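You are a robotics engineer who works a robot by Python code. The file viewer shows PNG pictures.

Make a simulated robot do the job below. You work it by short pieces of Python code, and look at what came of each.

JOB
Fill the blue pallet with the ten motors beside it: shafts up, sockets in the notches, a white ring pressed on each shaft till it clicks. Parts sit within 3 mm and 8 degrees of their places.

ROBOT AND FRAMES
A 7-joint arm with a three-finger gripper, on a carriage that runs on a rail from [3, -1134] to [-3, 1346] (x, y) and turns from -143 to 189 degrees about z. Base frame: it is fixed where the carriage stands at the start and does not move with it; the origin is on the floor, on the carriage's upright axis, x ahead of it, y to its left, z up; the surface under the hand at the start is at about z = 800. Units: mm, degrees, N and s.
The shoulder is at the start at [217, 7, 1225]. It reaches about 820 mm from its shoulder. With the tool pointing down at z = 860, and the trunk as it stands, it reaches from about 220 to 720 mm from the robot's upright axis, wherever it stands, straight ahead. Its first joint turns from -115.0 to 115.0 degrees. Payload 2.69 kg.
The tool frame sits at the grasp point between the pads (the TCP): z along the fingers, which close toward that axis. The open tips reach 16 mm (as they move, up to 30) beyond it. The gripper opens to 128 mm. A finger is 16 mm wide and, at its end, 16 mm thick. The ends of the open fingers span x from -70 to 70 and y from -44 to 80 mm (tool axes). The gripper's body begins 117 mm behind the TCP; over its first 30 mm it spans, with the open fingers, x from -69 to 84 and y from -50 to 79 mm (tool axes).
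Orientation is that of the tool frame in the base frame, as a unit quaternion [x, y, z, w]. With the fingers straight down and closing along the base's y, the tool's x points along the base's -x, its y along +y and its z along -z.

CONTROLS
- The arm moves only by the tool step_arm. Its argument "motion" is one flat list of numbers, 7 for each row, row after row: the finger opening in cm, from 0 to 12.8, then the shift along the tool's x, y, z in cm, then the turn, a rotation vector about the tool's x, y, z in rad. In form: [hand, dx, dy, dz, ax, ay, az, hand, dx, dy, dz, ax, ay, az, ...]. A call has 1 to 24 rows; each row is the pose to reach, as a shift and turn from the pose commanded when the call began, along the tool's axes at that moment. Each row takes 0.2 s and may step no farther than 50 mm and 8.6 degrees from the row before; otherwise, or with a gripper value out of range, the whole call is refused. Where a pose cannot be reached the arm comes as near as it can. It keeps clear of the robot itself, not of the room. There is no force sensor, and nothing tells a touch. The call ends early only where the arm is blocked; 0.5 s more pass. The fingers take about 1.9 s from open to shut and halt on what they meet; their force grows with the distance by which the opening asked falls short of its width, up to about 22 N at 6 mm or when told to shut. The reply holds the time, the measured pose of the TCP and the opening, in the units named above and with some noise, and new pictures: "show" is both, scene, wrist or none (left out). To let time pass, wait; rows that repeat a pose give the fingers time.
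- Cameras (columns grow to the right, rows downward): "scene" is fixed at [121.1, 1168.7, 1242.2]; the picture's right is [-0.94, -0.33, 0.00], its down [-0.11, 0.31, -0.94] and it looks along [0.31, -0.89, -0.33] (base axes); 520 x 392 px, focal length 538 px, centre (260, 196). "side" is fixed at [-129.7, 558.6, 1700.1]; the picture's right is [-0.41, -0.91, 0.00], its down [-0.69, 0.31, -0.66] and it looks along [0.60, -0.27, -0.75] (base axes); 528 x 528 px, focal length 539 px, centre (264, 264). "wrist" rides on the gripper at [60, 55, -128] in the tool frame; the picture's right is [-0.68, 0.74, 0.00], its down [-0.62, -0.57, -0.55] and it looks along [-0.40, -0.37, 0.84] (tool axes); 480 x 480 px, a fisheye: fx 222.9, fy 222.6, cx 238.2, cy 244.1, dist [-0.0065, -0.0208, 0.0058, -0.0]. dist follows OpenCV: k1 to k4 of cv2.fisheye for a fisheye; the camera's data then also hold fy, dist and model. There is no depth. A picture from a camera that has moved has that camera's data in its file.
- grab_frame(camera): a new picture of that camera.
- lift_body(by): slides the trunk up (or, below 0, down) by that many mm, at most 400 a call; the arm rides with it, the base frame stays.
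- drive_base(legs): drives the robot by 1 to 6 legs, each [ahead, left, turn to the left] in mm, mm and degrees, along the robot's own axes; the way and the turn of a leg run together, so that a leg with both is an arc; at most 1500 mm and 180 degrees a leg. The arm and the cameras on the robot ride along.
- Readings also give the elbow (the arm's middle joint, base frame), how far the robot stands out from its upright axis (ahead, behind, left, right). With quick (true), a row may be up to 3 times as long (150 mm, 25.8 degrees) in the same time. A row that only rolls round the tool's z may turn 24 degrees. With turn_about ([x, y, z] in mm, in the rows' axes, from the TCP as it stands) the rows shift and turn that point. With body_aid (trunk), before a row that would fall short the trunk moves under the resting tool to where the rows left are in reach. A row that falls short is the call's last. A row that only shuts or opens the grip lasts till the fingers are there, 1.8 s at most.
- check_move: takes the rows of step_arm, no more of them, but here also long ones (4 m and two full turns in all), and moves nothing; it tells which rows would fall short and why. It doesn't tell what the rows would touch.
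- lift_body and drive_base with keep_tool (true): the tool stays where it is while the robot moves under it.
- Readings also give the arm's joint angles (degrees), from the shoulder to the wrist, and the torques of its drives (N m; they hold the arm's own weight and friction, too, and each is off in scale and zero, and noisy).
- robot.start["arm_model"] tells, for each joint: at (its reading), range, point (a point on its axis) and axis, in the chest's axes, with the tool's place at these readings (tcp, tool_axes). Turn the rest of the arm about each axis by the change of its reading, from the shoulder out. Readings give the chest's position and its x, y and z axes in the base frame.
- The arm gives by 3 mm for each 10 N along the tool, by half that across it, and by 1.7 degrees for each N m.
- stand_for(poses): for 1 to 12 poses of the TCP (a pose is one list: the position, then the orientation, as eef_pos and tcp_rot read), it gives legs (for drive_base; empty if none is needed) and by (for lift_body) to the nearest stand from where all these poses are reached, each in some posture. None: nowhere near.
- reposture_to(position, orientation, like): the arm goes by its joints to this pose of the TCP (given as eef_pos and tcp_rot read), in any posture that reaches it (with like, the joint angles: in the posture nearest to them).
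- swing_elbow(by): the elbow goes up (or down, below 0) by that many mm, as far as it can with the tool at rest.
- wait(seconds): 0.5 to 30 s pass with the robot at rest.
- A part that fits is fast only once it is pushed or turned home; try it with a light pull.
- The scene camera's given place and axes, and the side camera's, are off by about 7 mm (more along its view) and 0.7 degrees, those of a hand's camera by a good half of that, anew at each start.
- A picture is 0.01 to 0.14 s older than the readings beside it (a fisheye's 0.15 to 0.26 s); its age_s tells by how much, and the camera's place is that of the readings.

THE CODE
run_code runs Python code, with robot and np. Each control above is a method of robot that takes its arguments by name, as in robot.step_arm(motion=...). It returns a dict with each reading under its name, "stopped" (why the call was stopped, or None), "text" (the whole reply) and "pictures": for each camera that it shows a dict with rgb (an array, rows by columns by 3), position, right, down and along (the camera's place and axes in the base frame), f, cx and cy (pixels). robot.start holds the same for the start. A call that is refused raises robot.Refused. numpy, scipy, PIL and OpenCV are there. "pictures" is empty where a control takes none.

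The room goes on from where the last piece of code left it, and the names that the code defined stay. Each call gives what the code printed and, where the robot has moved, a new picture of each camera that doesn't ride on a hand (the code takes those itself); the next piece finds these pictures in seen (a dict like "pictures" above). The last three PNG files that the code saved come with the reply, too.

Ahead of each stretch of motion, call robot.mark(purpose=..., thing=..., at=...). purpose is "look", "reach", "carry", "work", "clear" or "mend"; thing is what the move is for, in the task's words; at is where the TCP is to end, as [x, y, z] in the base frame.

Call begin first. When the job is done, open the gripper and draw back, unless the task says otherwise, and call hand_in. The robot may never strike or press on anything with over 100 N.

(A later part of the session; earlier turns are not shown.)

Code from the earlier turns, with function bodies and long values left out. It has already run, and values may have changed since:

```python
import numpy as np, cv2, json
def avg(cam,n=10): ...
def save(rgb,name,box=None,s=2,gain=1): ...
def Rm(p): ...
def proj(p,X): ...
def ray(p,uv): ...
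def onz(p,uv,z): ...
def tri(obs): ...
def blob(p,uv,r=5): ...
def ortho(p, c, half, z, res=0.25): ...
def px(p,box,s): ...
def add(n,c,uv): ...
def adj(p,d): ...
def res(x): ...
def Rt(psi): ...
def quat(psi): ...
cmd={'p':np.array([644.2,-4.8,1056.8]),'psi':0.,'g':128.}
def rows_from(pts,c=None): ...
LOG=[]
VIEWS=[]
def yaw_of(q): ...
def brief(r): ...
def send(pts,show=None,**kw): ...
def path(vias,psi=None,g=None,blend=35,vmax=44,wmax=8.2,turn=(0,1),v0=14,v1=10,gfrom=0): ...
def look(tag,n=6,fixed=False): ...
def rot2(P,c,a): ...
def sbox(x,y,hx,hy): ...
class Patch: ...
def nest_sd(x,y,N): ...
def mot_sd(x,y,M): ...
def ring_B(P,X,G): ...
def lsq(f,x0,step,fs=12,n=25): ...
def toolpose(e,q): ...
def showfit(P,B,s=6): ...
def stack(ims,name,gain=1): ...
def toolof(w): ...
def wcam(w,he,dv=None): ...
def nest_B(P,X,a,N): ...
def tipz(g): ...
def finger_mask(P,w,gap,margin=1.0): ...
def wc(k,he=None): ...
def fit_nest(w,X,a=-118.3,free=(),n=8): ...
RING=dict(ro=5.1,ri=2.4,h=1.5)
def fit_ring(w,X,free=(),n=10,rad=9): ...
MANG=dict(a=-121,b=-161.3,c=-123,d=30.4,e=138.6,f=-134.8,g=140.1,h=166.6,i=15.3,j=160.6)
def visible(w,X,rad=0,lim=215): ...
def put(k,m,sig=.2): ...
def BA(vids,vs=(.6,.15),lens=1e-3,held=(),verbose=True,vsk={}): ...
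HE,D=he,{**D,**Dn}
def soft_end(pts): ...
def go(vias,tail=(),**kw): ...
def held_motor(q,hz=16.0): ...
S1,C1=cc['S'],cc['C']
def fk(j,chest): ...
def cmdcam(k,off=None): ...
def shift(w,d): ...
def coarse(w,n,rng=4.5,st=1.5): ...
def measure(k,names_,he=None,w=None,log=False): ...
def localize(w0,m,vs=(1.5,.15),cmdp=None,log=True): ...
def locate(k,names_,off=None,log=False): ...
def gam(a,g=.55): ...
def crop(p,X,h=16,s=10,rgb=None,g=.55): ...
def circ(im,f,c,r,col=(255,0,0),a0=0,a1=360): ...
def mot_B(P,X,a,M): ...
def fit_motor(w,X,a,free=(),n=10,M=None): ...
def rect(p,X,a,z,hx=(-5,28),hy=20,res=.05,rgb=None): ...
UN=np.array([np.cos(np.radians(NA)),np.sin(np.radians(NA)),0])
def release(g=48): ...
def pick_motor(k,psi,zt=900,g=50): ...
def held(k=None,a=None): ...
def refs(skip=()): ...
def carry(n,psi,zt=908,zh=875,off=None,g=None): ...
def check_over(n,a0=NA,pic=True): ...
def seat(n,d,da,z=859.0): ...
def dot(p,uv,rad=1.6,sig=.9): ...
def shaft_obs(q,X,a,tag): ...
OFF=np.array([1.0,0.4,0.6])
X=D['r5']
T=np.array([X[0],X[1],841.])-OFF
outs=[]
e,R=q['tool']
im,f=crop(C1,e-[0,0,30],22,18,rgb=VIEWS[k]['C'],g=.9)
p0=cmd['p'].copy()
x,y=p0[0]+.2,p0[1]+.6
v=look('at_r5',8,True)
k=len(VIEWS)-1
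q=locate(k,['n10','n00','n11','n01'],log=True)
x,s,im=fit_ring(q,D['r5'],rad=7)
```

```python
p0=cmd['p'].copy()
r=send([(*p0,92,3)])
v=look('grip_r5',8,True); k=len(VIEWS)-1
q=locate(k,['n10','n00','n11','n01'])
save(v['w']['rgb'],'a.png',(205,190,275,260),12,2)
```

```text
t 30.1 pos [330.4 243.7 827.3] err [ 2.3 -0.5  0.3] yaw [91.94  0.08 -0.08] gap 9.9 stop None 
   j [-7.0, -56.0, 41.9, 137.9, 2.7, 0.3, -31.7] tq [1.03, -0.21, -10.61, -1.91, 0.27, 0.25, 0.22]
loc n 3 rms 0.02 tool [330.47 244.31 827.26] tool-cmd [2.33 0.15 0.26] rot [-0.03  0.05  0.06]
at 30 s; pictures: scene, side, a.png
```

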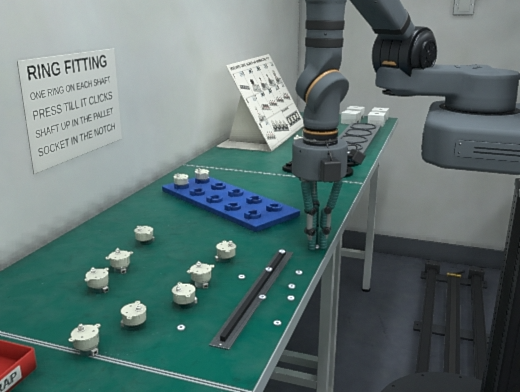

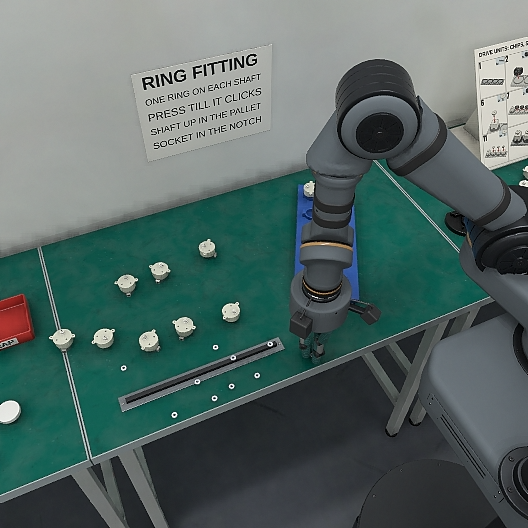

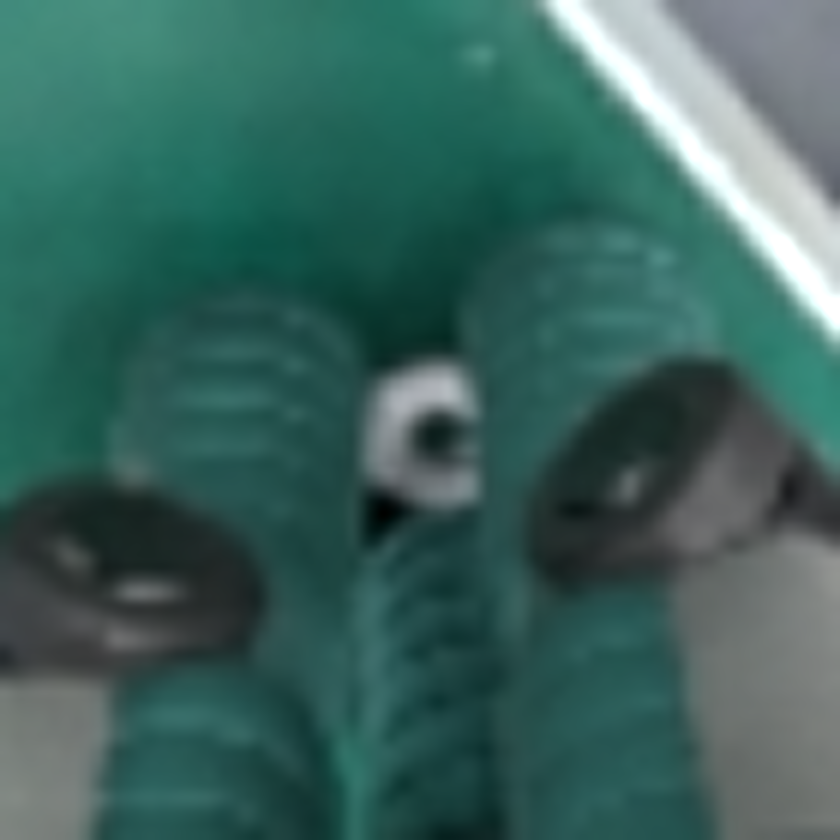

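```python
SO=8.4
def shaft(n):
    a=np.radians(MANG[n]); return D['Q'+n]-SO*np.array([np.cos(a),np.sin(a),0])
OFF=np.array([1.2,0.4,0.0])
X=shaft('n04'); T=np.array([X[0],X[1],892.])-OFF; p0=cmd['p']
print(T,robot.check_move(motion=rows_from([(T[0],T[1],905,92,3),(T[0],T[1],870,92,3)]))['text'])
robot.mark(purpose='carry',thing='white ring',at=[float(X[0]),float(X[1]),875.])
r=go([(p0[0],p0[1],890),(T[0],T[1],906),T],blend=25)
v=look('ring_over_n04',8,True); k=len(VIEWS)-1
q=locate(k,refs(),log=True)
save(v['w']['rgb'],'a.png',(190,120,300,270),8,1.3)
```

```text
[724.97  56.54 892.  ] every row is in reach
t 33.3 pos [725.6  56.9 894.3] err [0.6 0.4 2.3] yaw [91.95  0.16 -0.16] gap 9.9 stop None 
   j [1.1, -7.8, 69.5, 39.3, -24.7, 84.7, -109.7] tq [1.16, -0.37, -19.44, -6.55, 0.32, 0.12, 0.22]
n01 [ 0.26 -0.09] [-119.78] 7.2 | n02 [ 0.05 -0.03] [-119.1] 8.0 | n03 [-0.06 -0.02] [-118.27] 8.0 | n12 [0.17 0.06] [-119.04] 7.7 | n13 [0.06 0.09] [-118.51] 7.7 | 
loc n 5 rms 0.03 tool [725.97  54.59 896.49] tool-cmd [ 1.   -1.95  4.49] rot [0.   0.08 0.08]
at 33 s; pictures: scene, side, a.png
```

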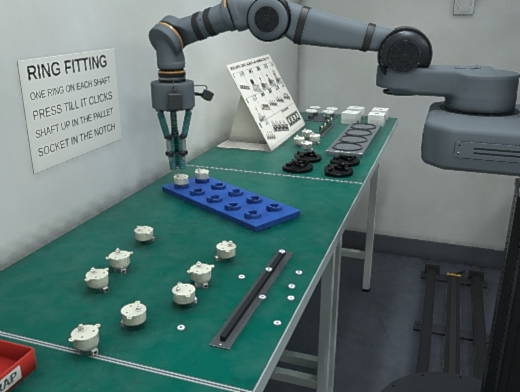

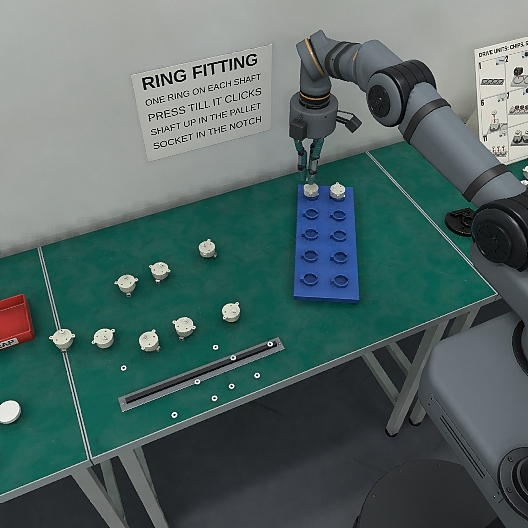

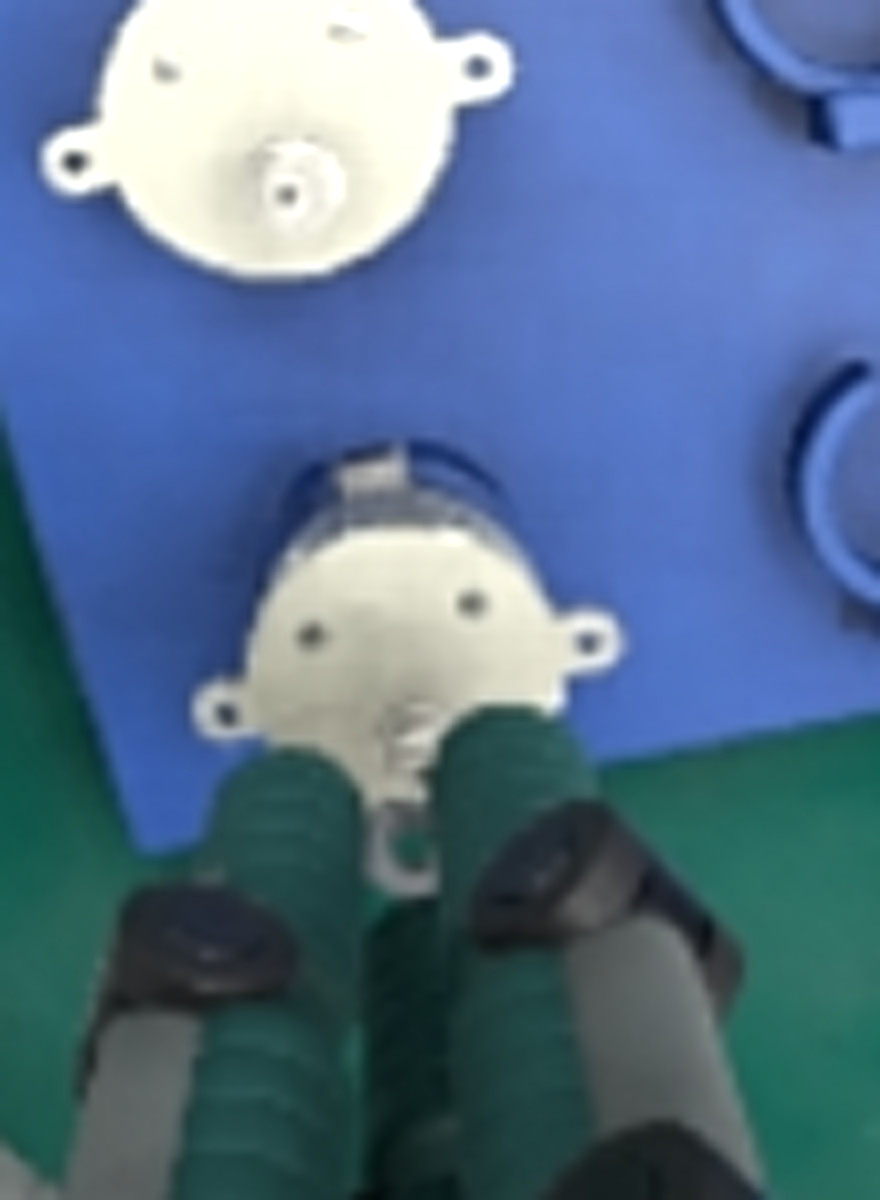

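```python
outs=[]
for n in ('n04','n14'):
    x,s,im=fit_motor(q,D['Q'+n],MANG[n],['R','e']); print(n,x,s,'was',D['Q'+n]); 
    x,s,im=fit_motor(q,D['Q'+n],MANG[n]); outs.append(im); D['Q'+n][:2]=x[:2]; MANG[n]=x[2]; dd=x[:2]-D[n][:2]; print(' along',-dd@UN[:2],'across',np.cross(UN[:2],dd))
shaft_obs(q,D['Qn14'],MANG['n14'],'top')
def fit_held_ring(w,hz=26.5,free=(),gap=None):
    e,R=w['tool']; X=e+R[:,2]*hz; P=Patch(w,X,7.5,ss=4); P.zmin=X[2]; P.mask&=~finger_mask(P,w,(gap or w['gap'])-1,margin=0.2)
    f=lambda x:P.solve(ring_B(P,(x[0],x[1],X[2]),{**RING,**dict(zip(free,x[2:]))}))
    s=lsq(f,[X[0],X[1]]+[RING[k] for k in free],.1,n=12)
    return R.T@(np.array([s.x[0],s.x[1],X[2]])-e),s.fun.std(),showfit(P,ring_B(P,(s.x[0],s.x[1],X[2]),{**RING,**dict(zip(free,s.x[2:]))}),14)
for kk in (k-1,k):
    o,s,im=fit_held_ring(VIEWS[kk]['q_']); print(kk,o,s); outs.append(im)
stack(outs,'a.png',1.3)
print(robot.wait.__doc__ if 0 else '', r['text'])
```

```text
n04 [ 721.22   48.51 -118.64   17.6    20.81] 10.340234983433902 was [722.15  49.56 842.  ]
 along 4.248216494829707 across -0.04968259509100603
n14 [ 690.38   -7.56 -118.05   17.69   20.68] 8.754320972105091 was [691.11  -6.63 842.  ]
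 along 4.051840925445296 across -0.7045105201058794
top uv-guess [-0.28 -0.3 ] str 57.0 at 8.5: -8.02 0.16 slope 0.11 -0.08
15 [ 0.01  0.22 26.5 ] 5.984906194438494
16 [-0.3  -1.69 26.5 ] 13.13771814749982
 time: 33.3
eef_pos: [725.6, 56.9, 894.3]
tcp_rot: [0.719, -0.695, 0.0, 0.002]
finger_gap: 9.9
joint angles: [1.1, -7.8, 69.5, 39.3, -24.7, 84.7, -109.7]
joint torques: [1.16, -0.37, -19.44, -6.55, 0.32, 0.12, 0.22]
elbow: [496.4, 31.4, 1217.6]
joints allow a turn about the tool's z of: [300.0, -60.0]
trunk travel left (down, up): [-768.0, 222.0]
robot x, y, heading: [2.6, 0.5, -0.0]
stands out: [778.0, 219.0, 1556.0, 1345.0]
chest position: [1.5, 0.3, 1148.5]
chest axes: [[1.0, 0.0, 0.0001], [0.0, 1.0, -0.0001], [-0.0001, 0.0001, 1.0]]
at 33 s; pictures: a.png
```

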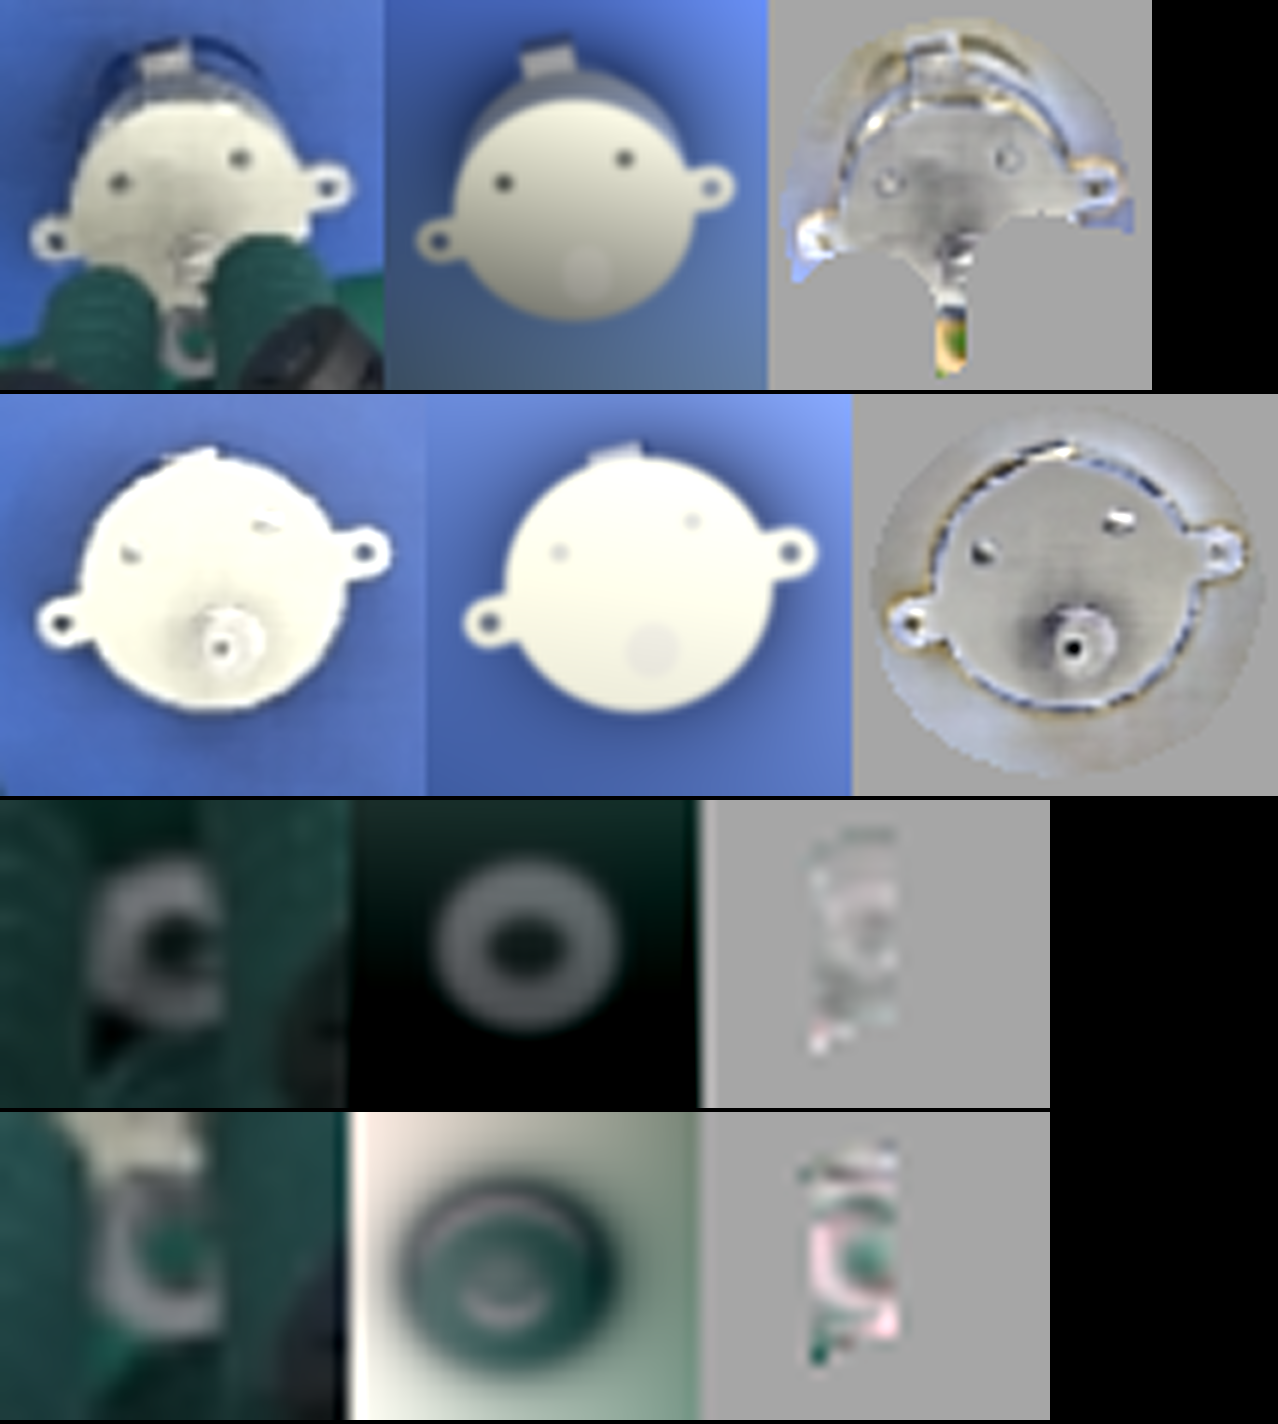

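```python
SO=8.05
X=shaft('n04'); x,y=X[0]-1.0,X[1]-.3
r=send([(x,y,z,92,3) for z in (888,884.5,882.3,881.6,881.5,881.5)])
v=look('ring_near_n04',10,True); k=len(VIEWS)-1
q=locate(k,refs()+['Qn14'],log=True)
def shaft_in_tool(q,n):
    x,s,im=fit_motor(q,D['Q'+n],MANG[n]); a=np.radians(x[2]); S=np.array([x[0]-SO*np.cos(a),x[1]-SO*np.sin(a),842.]); e,R=q['tool']
    ax=e+R[:,2]*27; print('motor',x,'res',round(s,1),'shaft-axis (base)',(S-ax)[:2],'tool z',e[2].round(2)); return (S-ax)[:2],im
d,im=shaft_in_tool(q,'n04')
ims=[cv2.resize(np.asarray(VIEWS[kk]['w']['rgb'][208:244,225:261],np.float32),None,fx=12,fy=12,interpolation=cv2.INTER_CUBIC)*g for kk,g in ((15,2),(16,1.5),(k,1.5))]
stack([np.concatenate(ims,1),im*1.2],'a.png')
im,f=crop(C1,q['tool'][0]-[0,0,30],20,18,rgb=v['C'],g=1); save(im,'b.png',None,1,1.1)
```

```text
t 35.1 pos [724.9  55.1 881.8] err [ 0.8 -0.3  0.3] yaw [91.78  0.08 -0.24] gap 9.9 stop None 
   j [1.7, -8.5, 69.9, 41.6, -23.4, 81.3, -108.3] tq [0.69, -0.23, -19.27, -6.34, 0.24, 0.08, 0.24]
n01 [0.06 0.02] [-119.58] 8.2 | n02 [-0.03  0.05] [-119.31] 8.5 | n03 [-0.02 -0.09] [-118.33] 8.4 | n12 [0.   0.02] [-119.46] 8.0 | n13 [-0.   -0.04] [-118.66] 8.0 | Qn14 [0.01 0.05] [-117.97] 9.8 | 
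loc n 6 rms 0.04 tool [724.64  54.23 882.01] tool-cmd [ 0.57 -1.16  0.51] rot [ 0.01 -0.06  0.06]
motor [ 721.16   48.57 -118.42] res 11.4 shaft-axis (base) [0.32 1.41] tool z 882.01
at 35 s; pictures: scene, side, a.png, b.png
```

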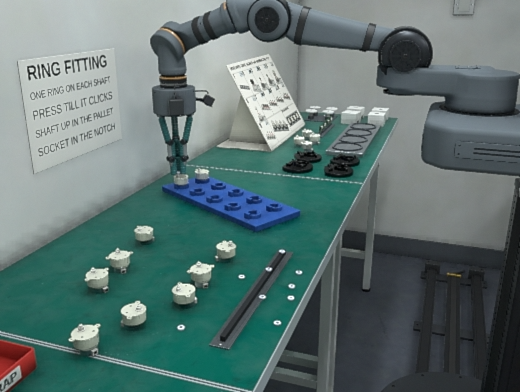

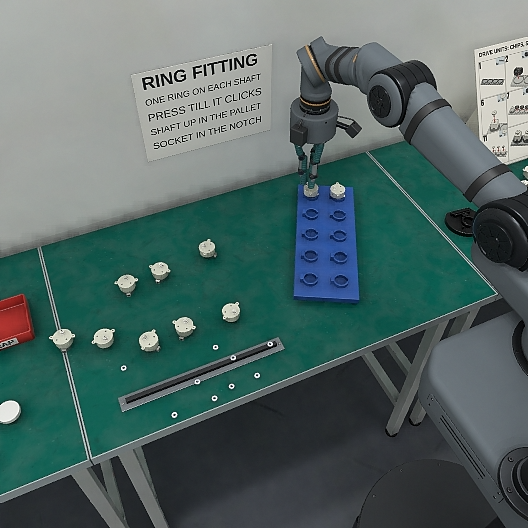

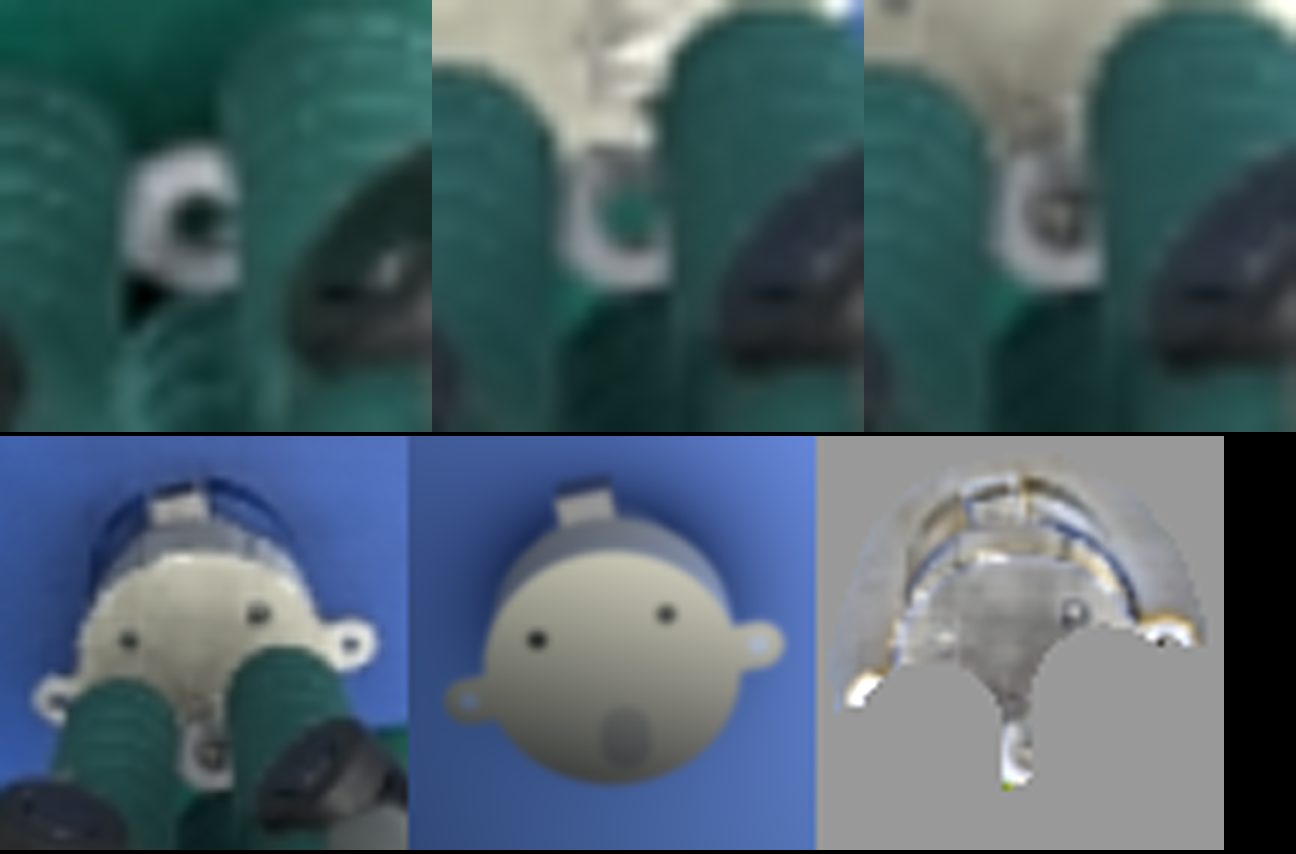

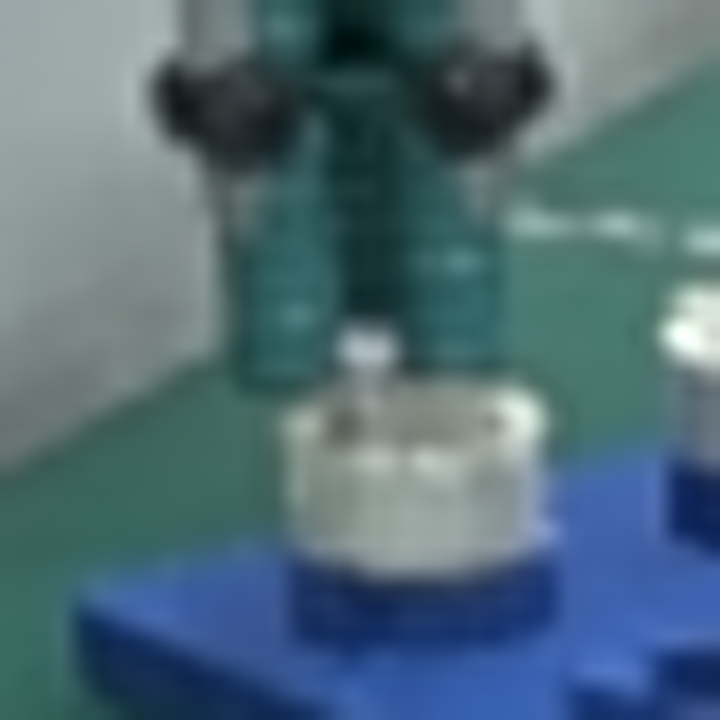

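```python
p0=cmd['p'].copy(); x,y=p0[0]+.4,p0[1]+1.45
r=send([(x,y,z,92,3) for z in (880.5,879.7,879.5,879.5)])
v=look('ring_near2_n04',10,True); k=len(VIEWS)-1
q=locate(k,refs()+['Qn14'])
d,im=shaft_in_tool(q,'n04')
def ringpic(ks,name='a.png'):
    stack([np.concatenate([cv2.resize(np.asarray(VIEWS[kk]['w']['rgb'][204:244,223:263],np.float32),None,fx=11,fy=11,interpolation=cv2.INTER_CUBIC)*1.5 for kk in ks],1)],name)
ringpic((k-1,k))
```

```text
t 36.0 pos [725.4  57.5 879.6] err [0.9 0.7 0.1] yaw [91.94  0.08 -0.24] gap 9.9 stop None 
   j [1.5, -8.5, 70.3, 41.2, -23.4, 81.3, -108.2] tq [0.85, -0.02, -19.21, -6.35, 0.24, 0.2, 0.22]
loc n 6 rms 0.03 tool [724.61  56.75 879.29] tool-cmd [ 0.14 -0.09 -0.21] rot [-0.01 -0.07  0.06]
motor [ 721.1    49.31 -117.26] res 11.7 shaft-axis (base) [ 0.14 -0.28] tool z 879.29
at 36 s; pictures: scene, side, a.png
```

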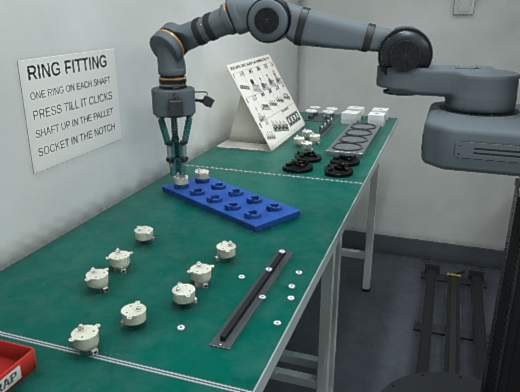

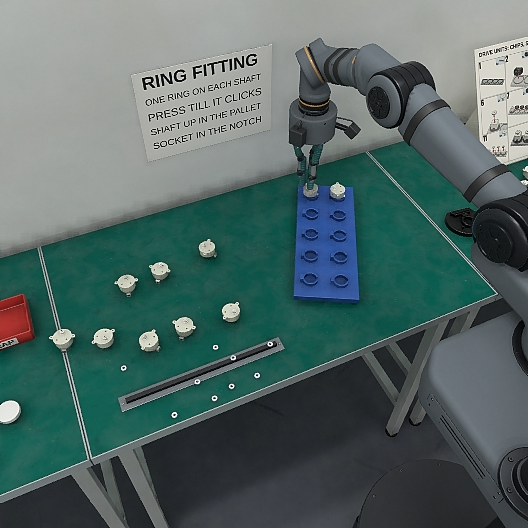

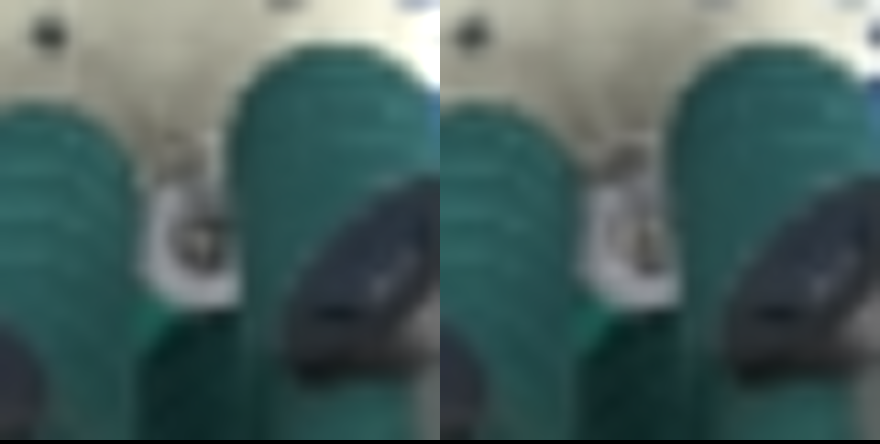

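```python
robot.mark(purpose='work',thing='white ring',at=[725.,56.5,874.])
p0=cmd['p'].copy(); ks=[]
for z0,z in ((878,876.5),(875,873.5)):
    r=send([(p0[0],p0[1],zz,92,3) for zz in (z0,z,z)])
    v=look('press',8); k=len(VIEWS)-1; ks.append(k)
    q=locate(k,refs()+['Qn14'],off=np.array([.5,0,LOG[-1]['e'][2]-z])); d,im=shaft_in_tool(q,'n04')
ringpic([ks[0]-1]+ks)
```

```text
t 36.7 pos [725.9  56.9 878.7] err [1.4 0.1 2.2] yaw [91.94  0.08 -0.24] gap 9.9 stop None 
   j [1.5, -8.5, 70.5, 41.2, -23.3, 81.0, -108.0] tq [0.68, 0.0, -17.95, -6.05, 0.27, 0.2, 0.17]
loc n 6 rms 0.03 tool [724.65  56.75 878.45] tool-cmd [ 0.18 -0.1   1.95] rot [ 0.01 -0.11  0.06]
motor [ 721.25   49.21 -117.8 ] res 11.8 shaft-axis (base) [ 0.3  -0.42] tool z 878.45
t 37.4 pos [725.9  56.9 878.6] err [1.4 0.1 5.1] yaw [91.94 -0.08 -0.08] gap 9.9 stop None 
   j [1.5, -8.5, 70.6, 41.1, -23.2, 80.8, -108.0] tq [0.67, 0.06, -15.38, -4.79, 0.28, 0.06, 0.25]
loc n 6 rms 0.04 tool [724.75  56.65 877.52] tool-cmd [ 0.28 -0.19  4.02] rot [-0.01 -0.19  0.06]
motor [ 721.32   49.28 -118.02] res 12.9 shaft-axis (base) [ 0.27 -0.27] tool z 877.52
at 37 s; pictures: scene, side, a.png
```

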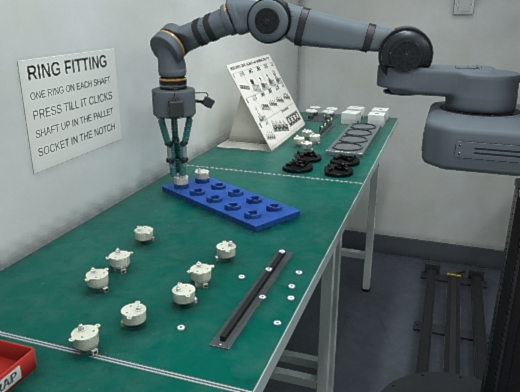

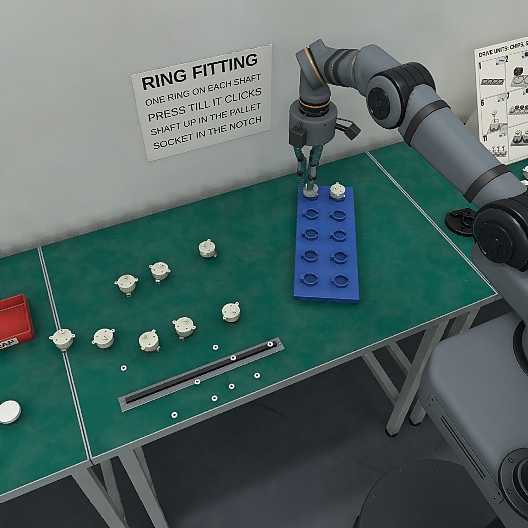

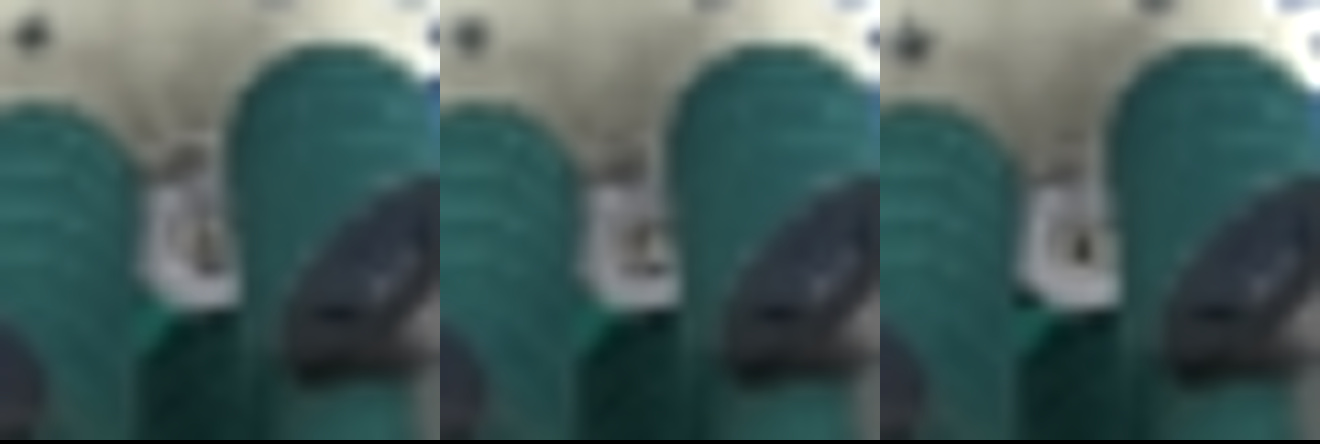

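```python
ks=[len(VIEWS)-1]
for z0,z in ((872,870.5),):
    r=send([(p0[0],p0[1],zz,92,3) for zz in (z0,z,z)])
    v=look('press',8,True); k=len(VIEWS)-1; ks.append(k)
    q=locate(k,refs()+['Qn14'],off=np.array([.5,0,LOG[-1]['e'][2]-z-.5])); d,im=shaft_in_tool(q,'n04')
ringpic(ks)
im,f=crop(C1,q['tool'][0]-[0,0,30],20,18,rgb=v['C'],g=1); save(im,'b.png',None,1,1.1)
```

```text
t 38.1 pos [725.9  56.9 878.5] err [1.4 0.1 8. ] yaw [91.78 -0.16  0.  ] gap 9.9 stop None 
   j [1.5, -8.5, 70.7, 41.1, -23.2, 80.6, -107.9] tq [0.43, -0.02, -12.33, -4.05, 0.33, -0.15, 0.26]
loc n 6 rms 0.05 tool [724.79  56.66 877.3 ] tool-cmd [ 0.32 -0.19  6.8 ] rot [-0.   -0.31  0.03]
motor [ 721.63   49.17 -119.74] res 13.3 shaft-axis (base) [ 0.68 -0.5 ] tool z 877.3
at 38 s; pictures: scene, side, a.png, b.png
```

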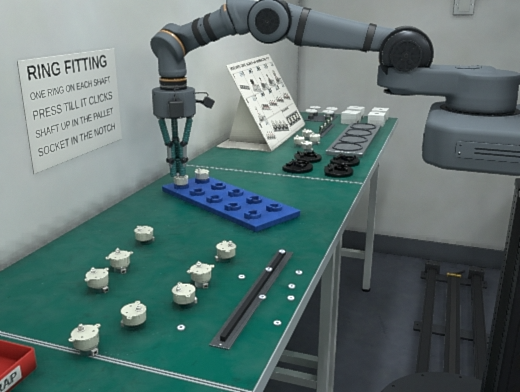

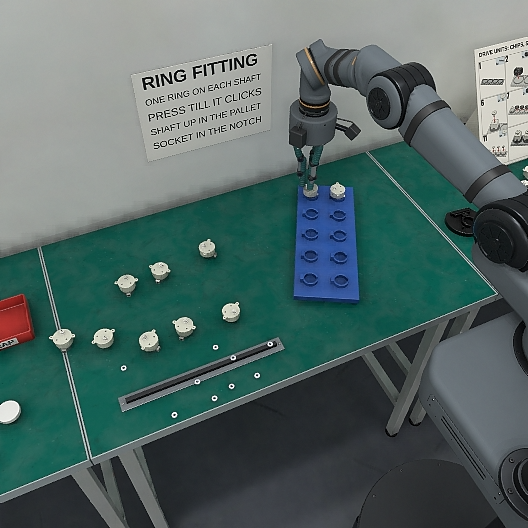

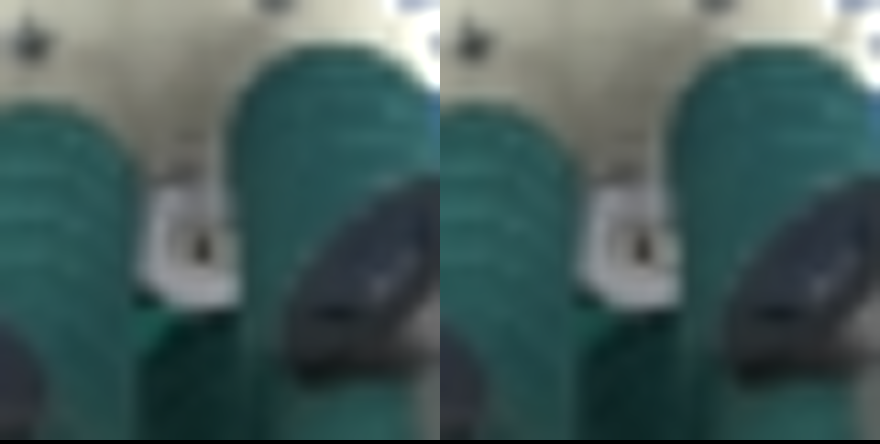

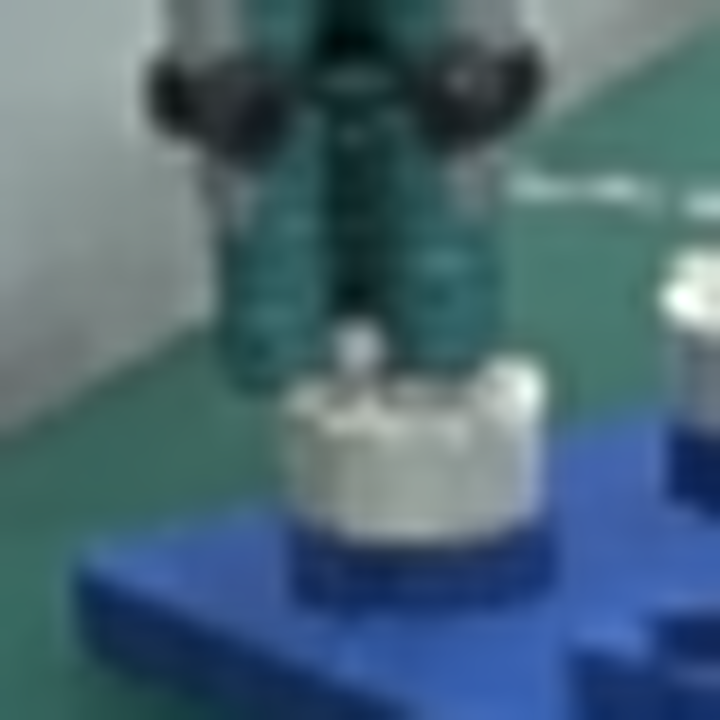

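```python
ks=[len(VIEWS)-1]
for z0,z in ((868.5,866.5),):
    r=send([(p0[0],p0[1],zz,92,3) for zz in (z0,z,z)])
    v=look('press',8,True); k=len(VIEWS)-1; ks.append(k)
    q=locate(k,refs()+['Qn14'],off=np.array([.5,0,LOG[-1]['e'][2]-z-1])); d,im=shaft_in_tool(q,'n04')
ringpic(ks)
im,f=crop(C1,q['tool'][0]-[0,0,30],20,18,rgb=v['C'],g=1); save(im,'b.png',None,1,1.1)
```

```text
t 38.9 pos [724.6  56.9 875.4] err [0.1 0.1 8.9] yaw [91.78 -0.16  0.  ] gap 9.9 stop None 
   j [1.5, -8.5, 71.0, 41.0, -23.0, 80.3, -107.8] tq [0.45, -0.1, -11.42, -3.96, 0.4, -0.07, 0.2]
loc n 6 rms 0.06 tool [724.88  56.72 875.36] tool-cmd [ 0.41 -0.12  8.86] rot [ 0.03 -0.35  0.04]
motor [ 721.62   49.22 -119.12] res 12.3 shaft-axis (base) [ 0.49 -0.49] tool z 875.36
at 39 s; pictures: scene, side, a.png, b.png
```

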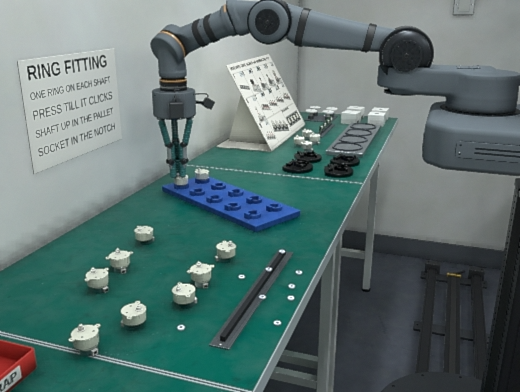

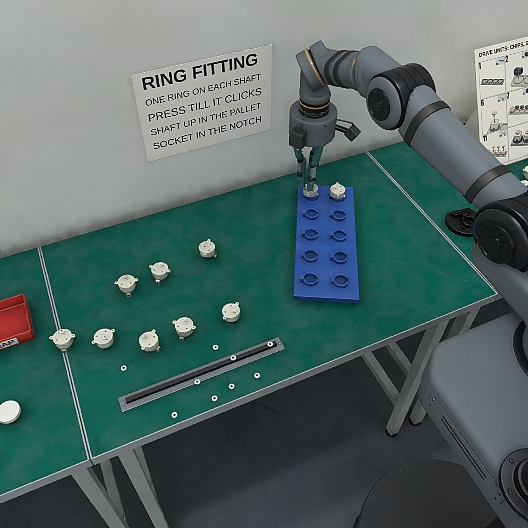

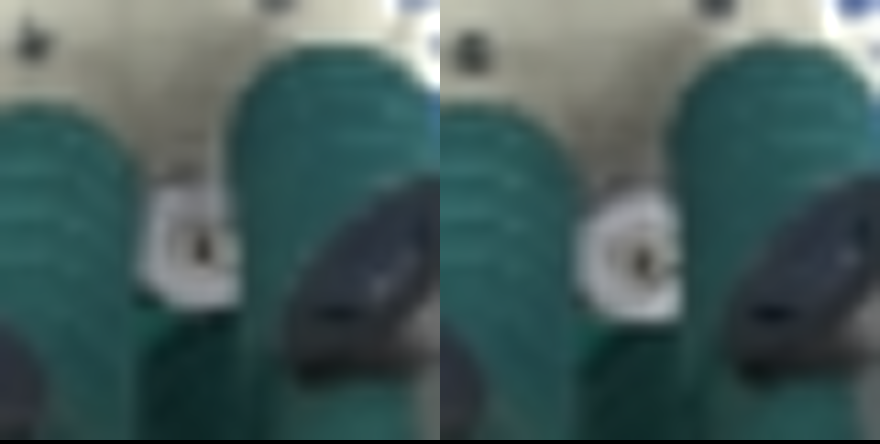

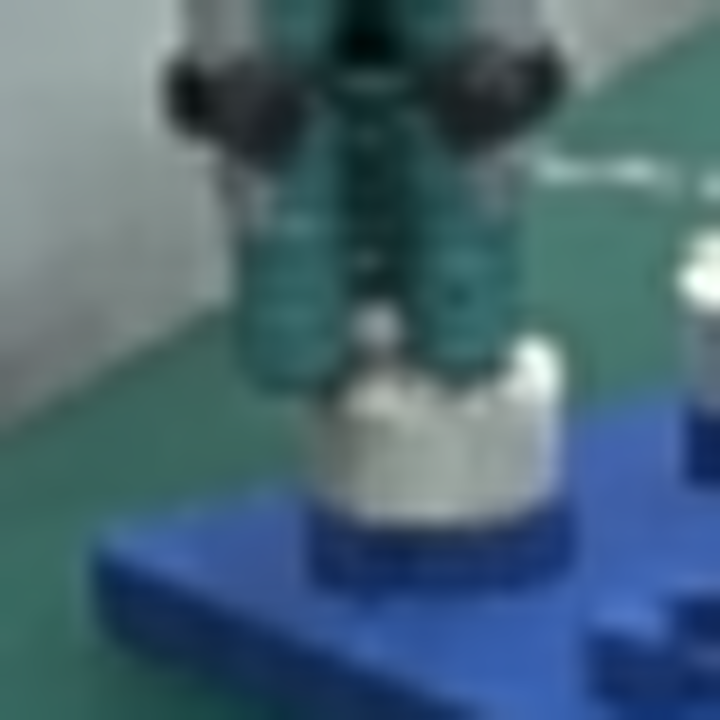

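```python
r=send([(p0[0],p0[1],zz,92,3) for zz in (872,877,879,879)])
v=look('pull',8,True); k=len(VIEWS)-1
q=locate(k,refs()+['Qn14'],off=np.array([.4,0,-.5])); d,im=shaft_in_tool(q,'n04')
ringpic([k-2,k-1,k])
ims=[cv2.resize(np.asarray(VIEWS[kk]['C'][160:200,160:210],np.float32),None,fx=13,fy=13,interpolation=cv2.INTER_CUBIC) for kk in (k-1,k)]
stack([np.concatenate(ims,1)],'b.png')
```

```text
t 39.7 pos [724.8  57.5 880.9] err [0.3 0.7 1.9] yaw [92.11 -0.   -0.16] gap 9.9 stop None 
   j [1.2, -8.1, 70.6, 40.3, -23.7, 82.0, -108.5] tq [0.58, -0.17, -18.71, -6.58, 0.33, 0.26, 0.19]
loc n 6 rms 0.03 tool [725.92  57.26 876.95] tool-cmd [ 1.46  0.42 -2.05] rot [-0.   -0.07  0.08]
motor [ 723.17   50.44 -121.59] res 11.3 shaft-axis (base) [1.43 0.04] tool z 876.95
at 40 s; pictures: scene, side, a.png, b.png
```

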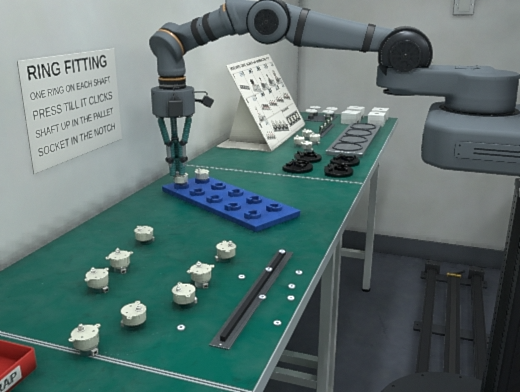

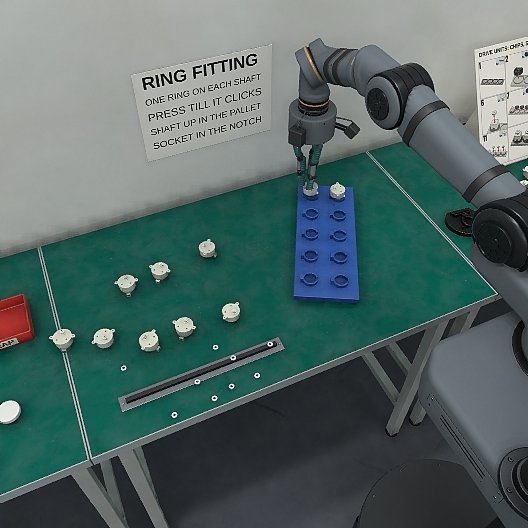

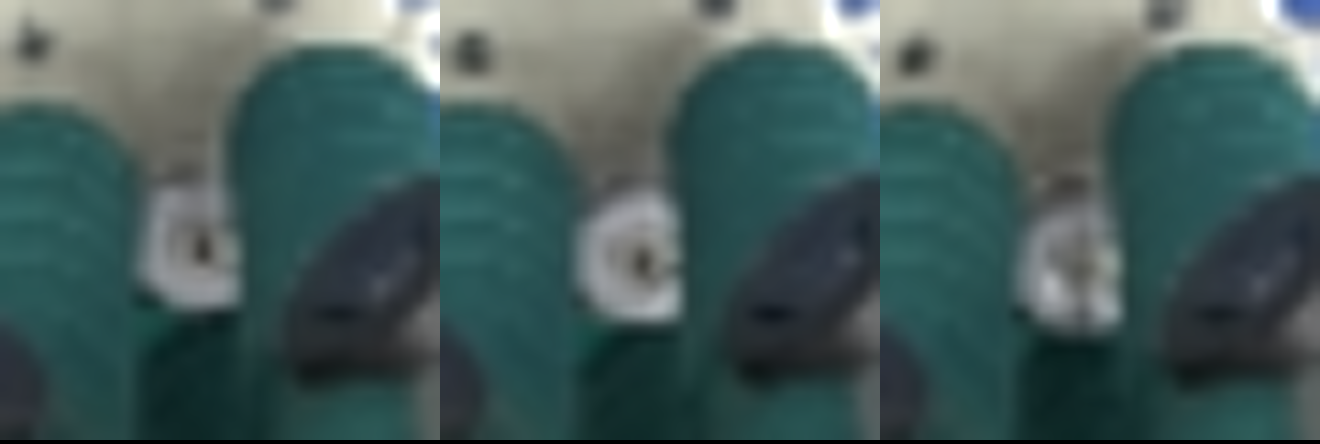

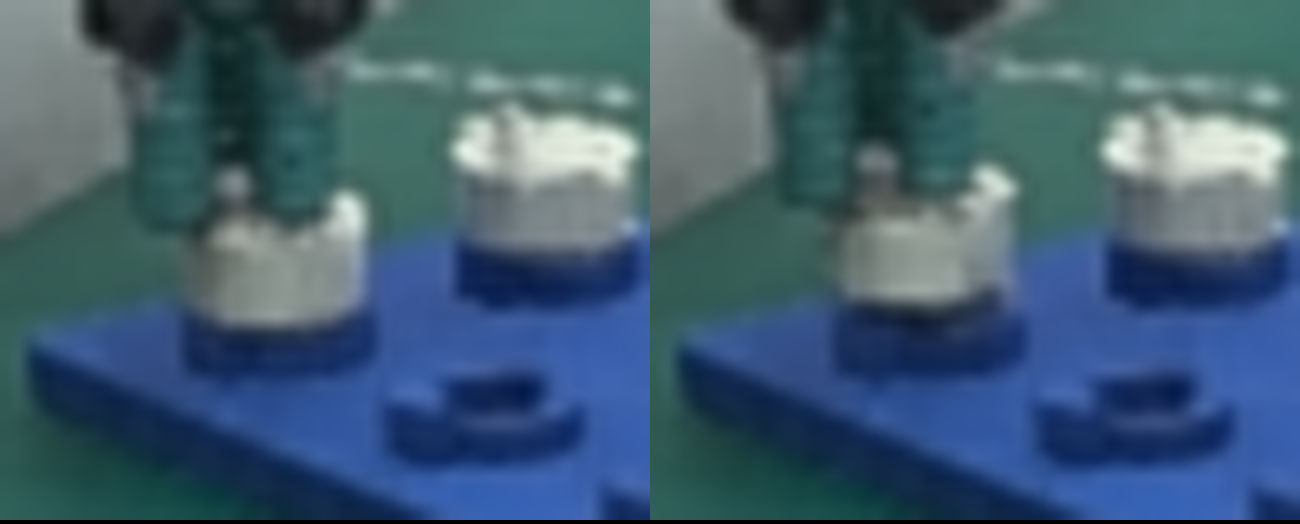

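```python
BIAS=np.array([.25,-.33]); RINGED=['n04']
r=send([(p0[0],p0[1],zz,92,3) for zz in (876,873.5,873)])
robot.mark(purpose='clear',thing='white ring',at=[float(p0[0]),float(p0[1]),900.])
r=send([(p0[0],p0[1],873,92,17)])
v=look('released',6); k=len(VIEWS)-1; save(v['w']['rgb'],'a.png',(200,170,290,260),9,1.3)
def reach_ring(n,psi=92,zt=900,g=17,dz=0,stop=None):
    X=D[n]; zc=826.6+(X[2]-D['r5'][2])+dz; T=np.array([X[0]-OFF[0],X[1]-OFF[1],zc if stop is None else zc+stop]); p0=cmd['p']
    robot.mark(purpose='reach',thing='white ring',at=[float(X[0]),float(X[1]),float(zc)])
    vias=([(p0[0],p0[1],zt+4)] if p0[2]<zt-5 else [])+[(T[0],T[1],zt-8),T]
    L=np.linalg.norm(np.diff(np.array([p0]+vias),axis=0),axis=1); a=(L[0]*.8/L.sum() if len(vias)==3 else 0); b=1-L[-1]*.8/L.sum()
    return go(vias,psi=psi,g=g,turn=(a,b),blend=22,v1=2)
OFF=np.array([1.1,0.0,0.])
r=reach_ring('r3')
v=look('at_r3',8,True); k=len(VIEWS)-1
q=locate(k,['n10','n00','n11','n01','r6','r7','Md'],log=True)
x,s,im=fit_ring(q,D['r3'],rad=7); print(x,s,x[:2]-q['tool'][0][:2])
save(v['w']['rgb'],'b.png',(190,170,290,270),9,1.6)
save(v['C'],'c.png',(160,160,230,205),14,1.)
```

```text
t 40.6 pos [726.3  57.5 876.1] err [1.8 0.7 3.1] yaw [91.94 -0.   -0.16] gap 9.9 stop None 
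   j [1.3, -8.3, 71.1, 40.5, -23.3, 80.9, -108.1] tq [0.11, 0.42, -16.64, -5.68, 0.24, 0.21, 0.18]
t 41.2 pos [724.4  58.3 874.1] err [-0.1  1.5  1.1] yaw [92.11 -0.   -0.16] gap 16.6 stop None 
   j [1.4, -8.4, 71.0, 41.1, -23.1, 80.3, -107.8] tq [1.27, 0.31, -17.8, -6.14, 0.2, 0.13, 0.22]
t 44.3 pos [379.2 310.8 840.5] err [1.2 0.  2.3] yaw [92.11 -0.   -0.16] gap 17.1 stop None 
   j [-5.7, -55.7, 45.4, 115.5, -5.8, 22.2, -36.0] tq [1.69, 0.89, -12.38, -3.87, 0.15, 0.05, 0.24]
n00 [-0.2   0.12] [-114.82] 5.3 | r6 [ 0.01 -0.03] [] 7.6 | r7 [0.02 0.19] [] 8.7 | 
loc n 3 rms 0.05 tool [377.56 311.31 842.45] tool-cmd [-0.43  0.56  4.3 ] rot [-0.19 -0.05  0.02]
[379.28 311.06] 12.518805903185989 [ 1.72 -0.25]
at 44 s; pictures: scene, side, a.png, b.png, c.png
```

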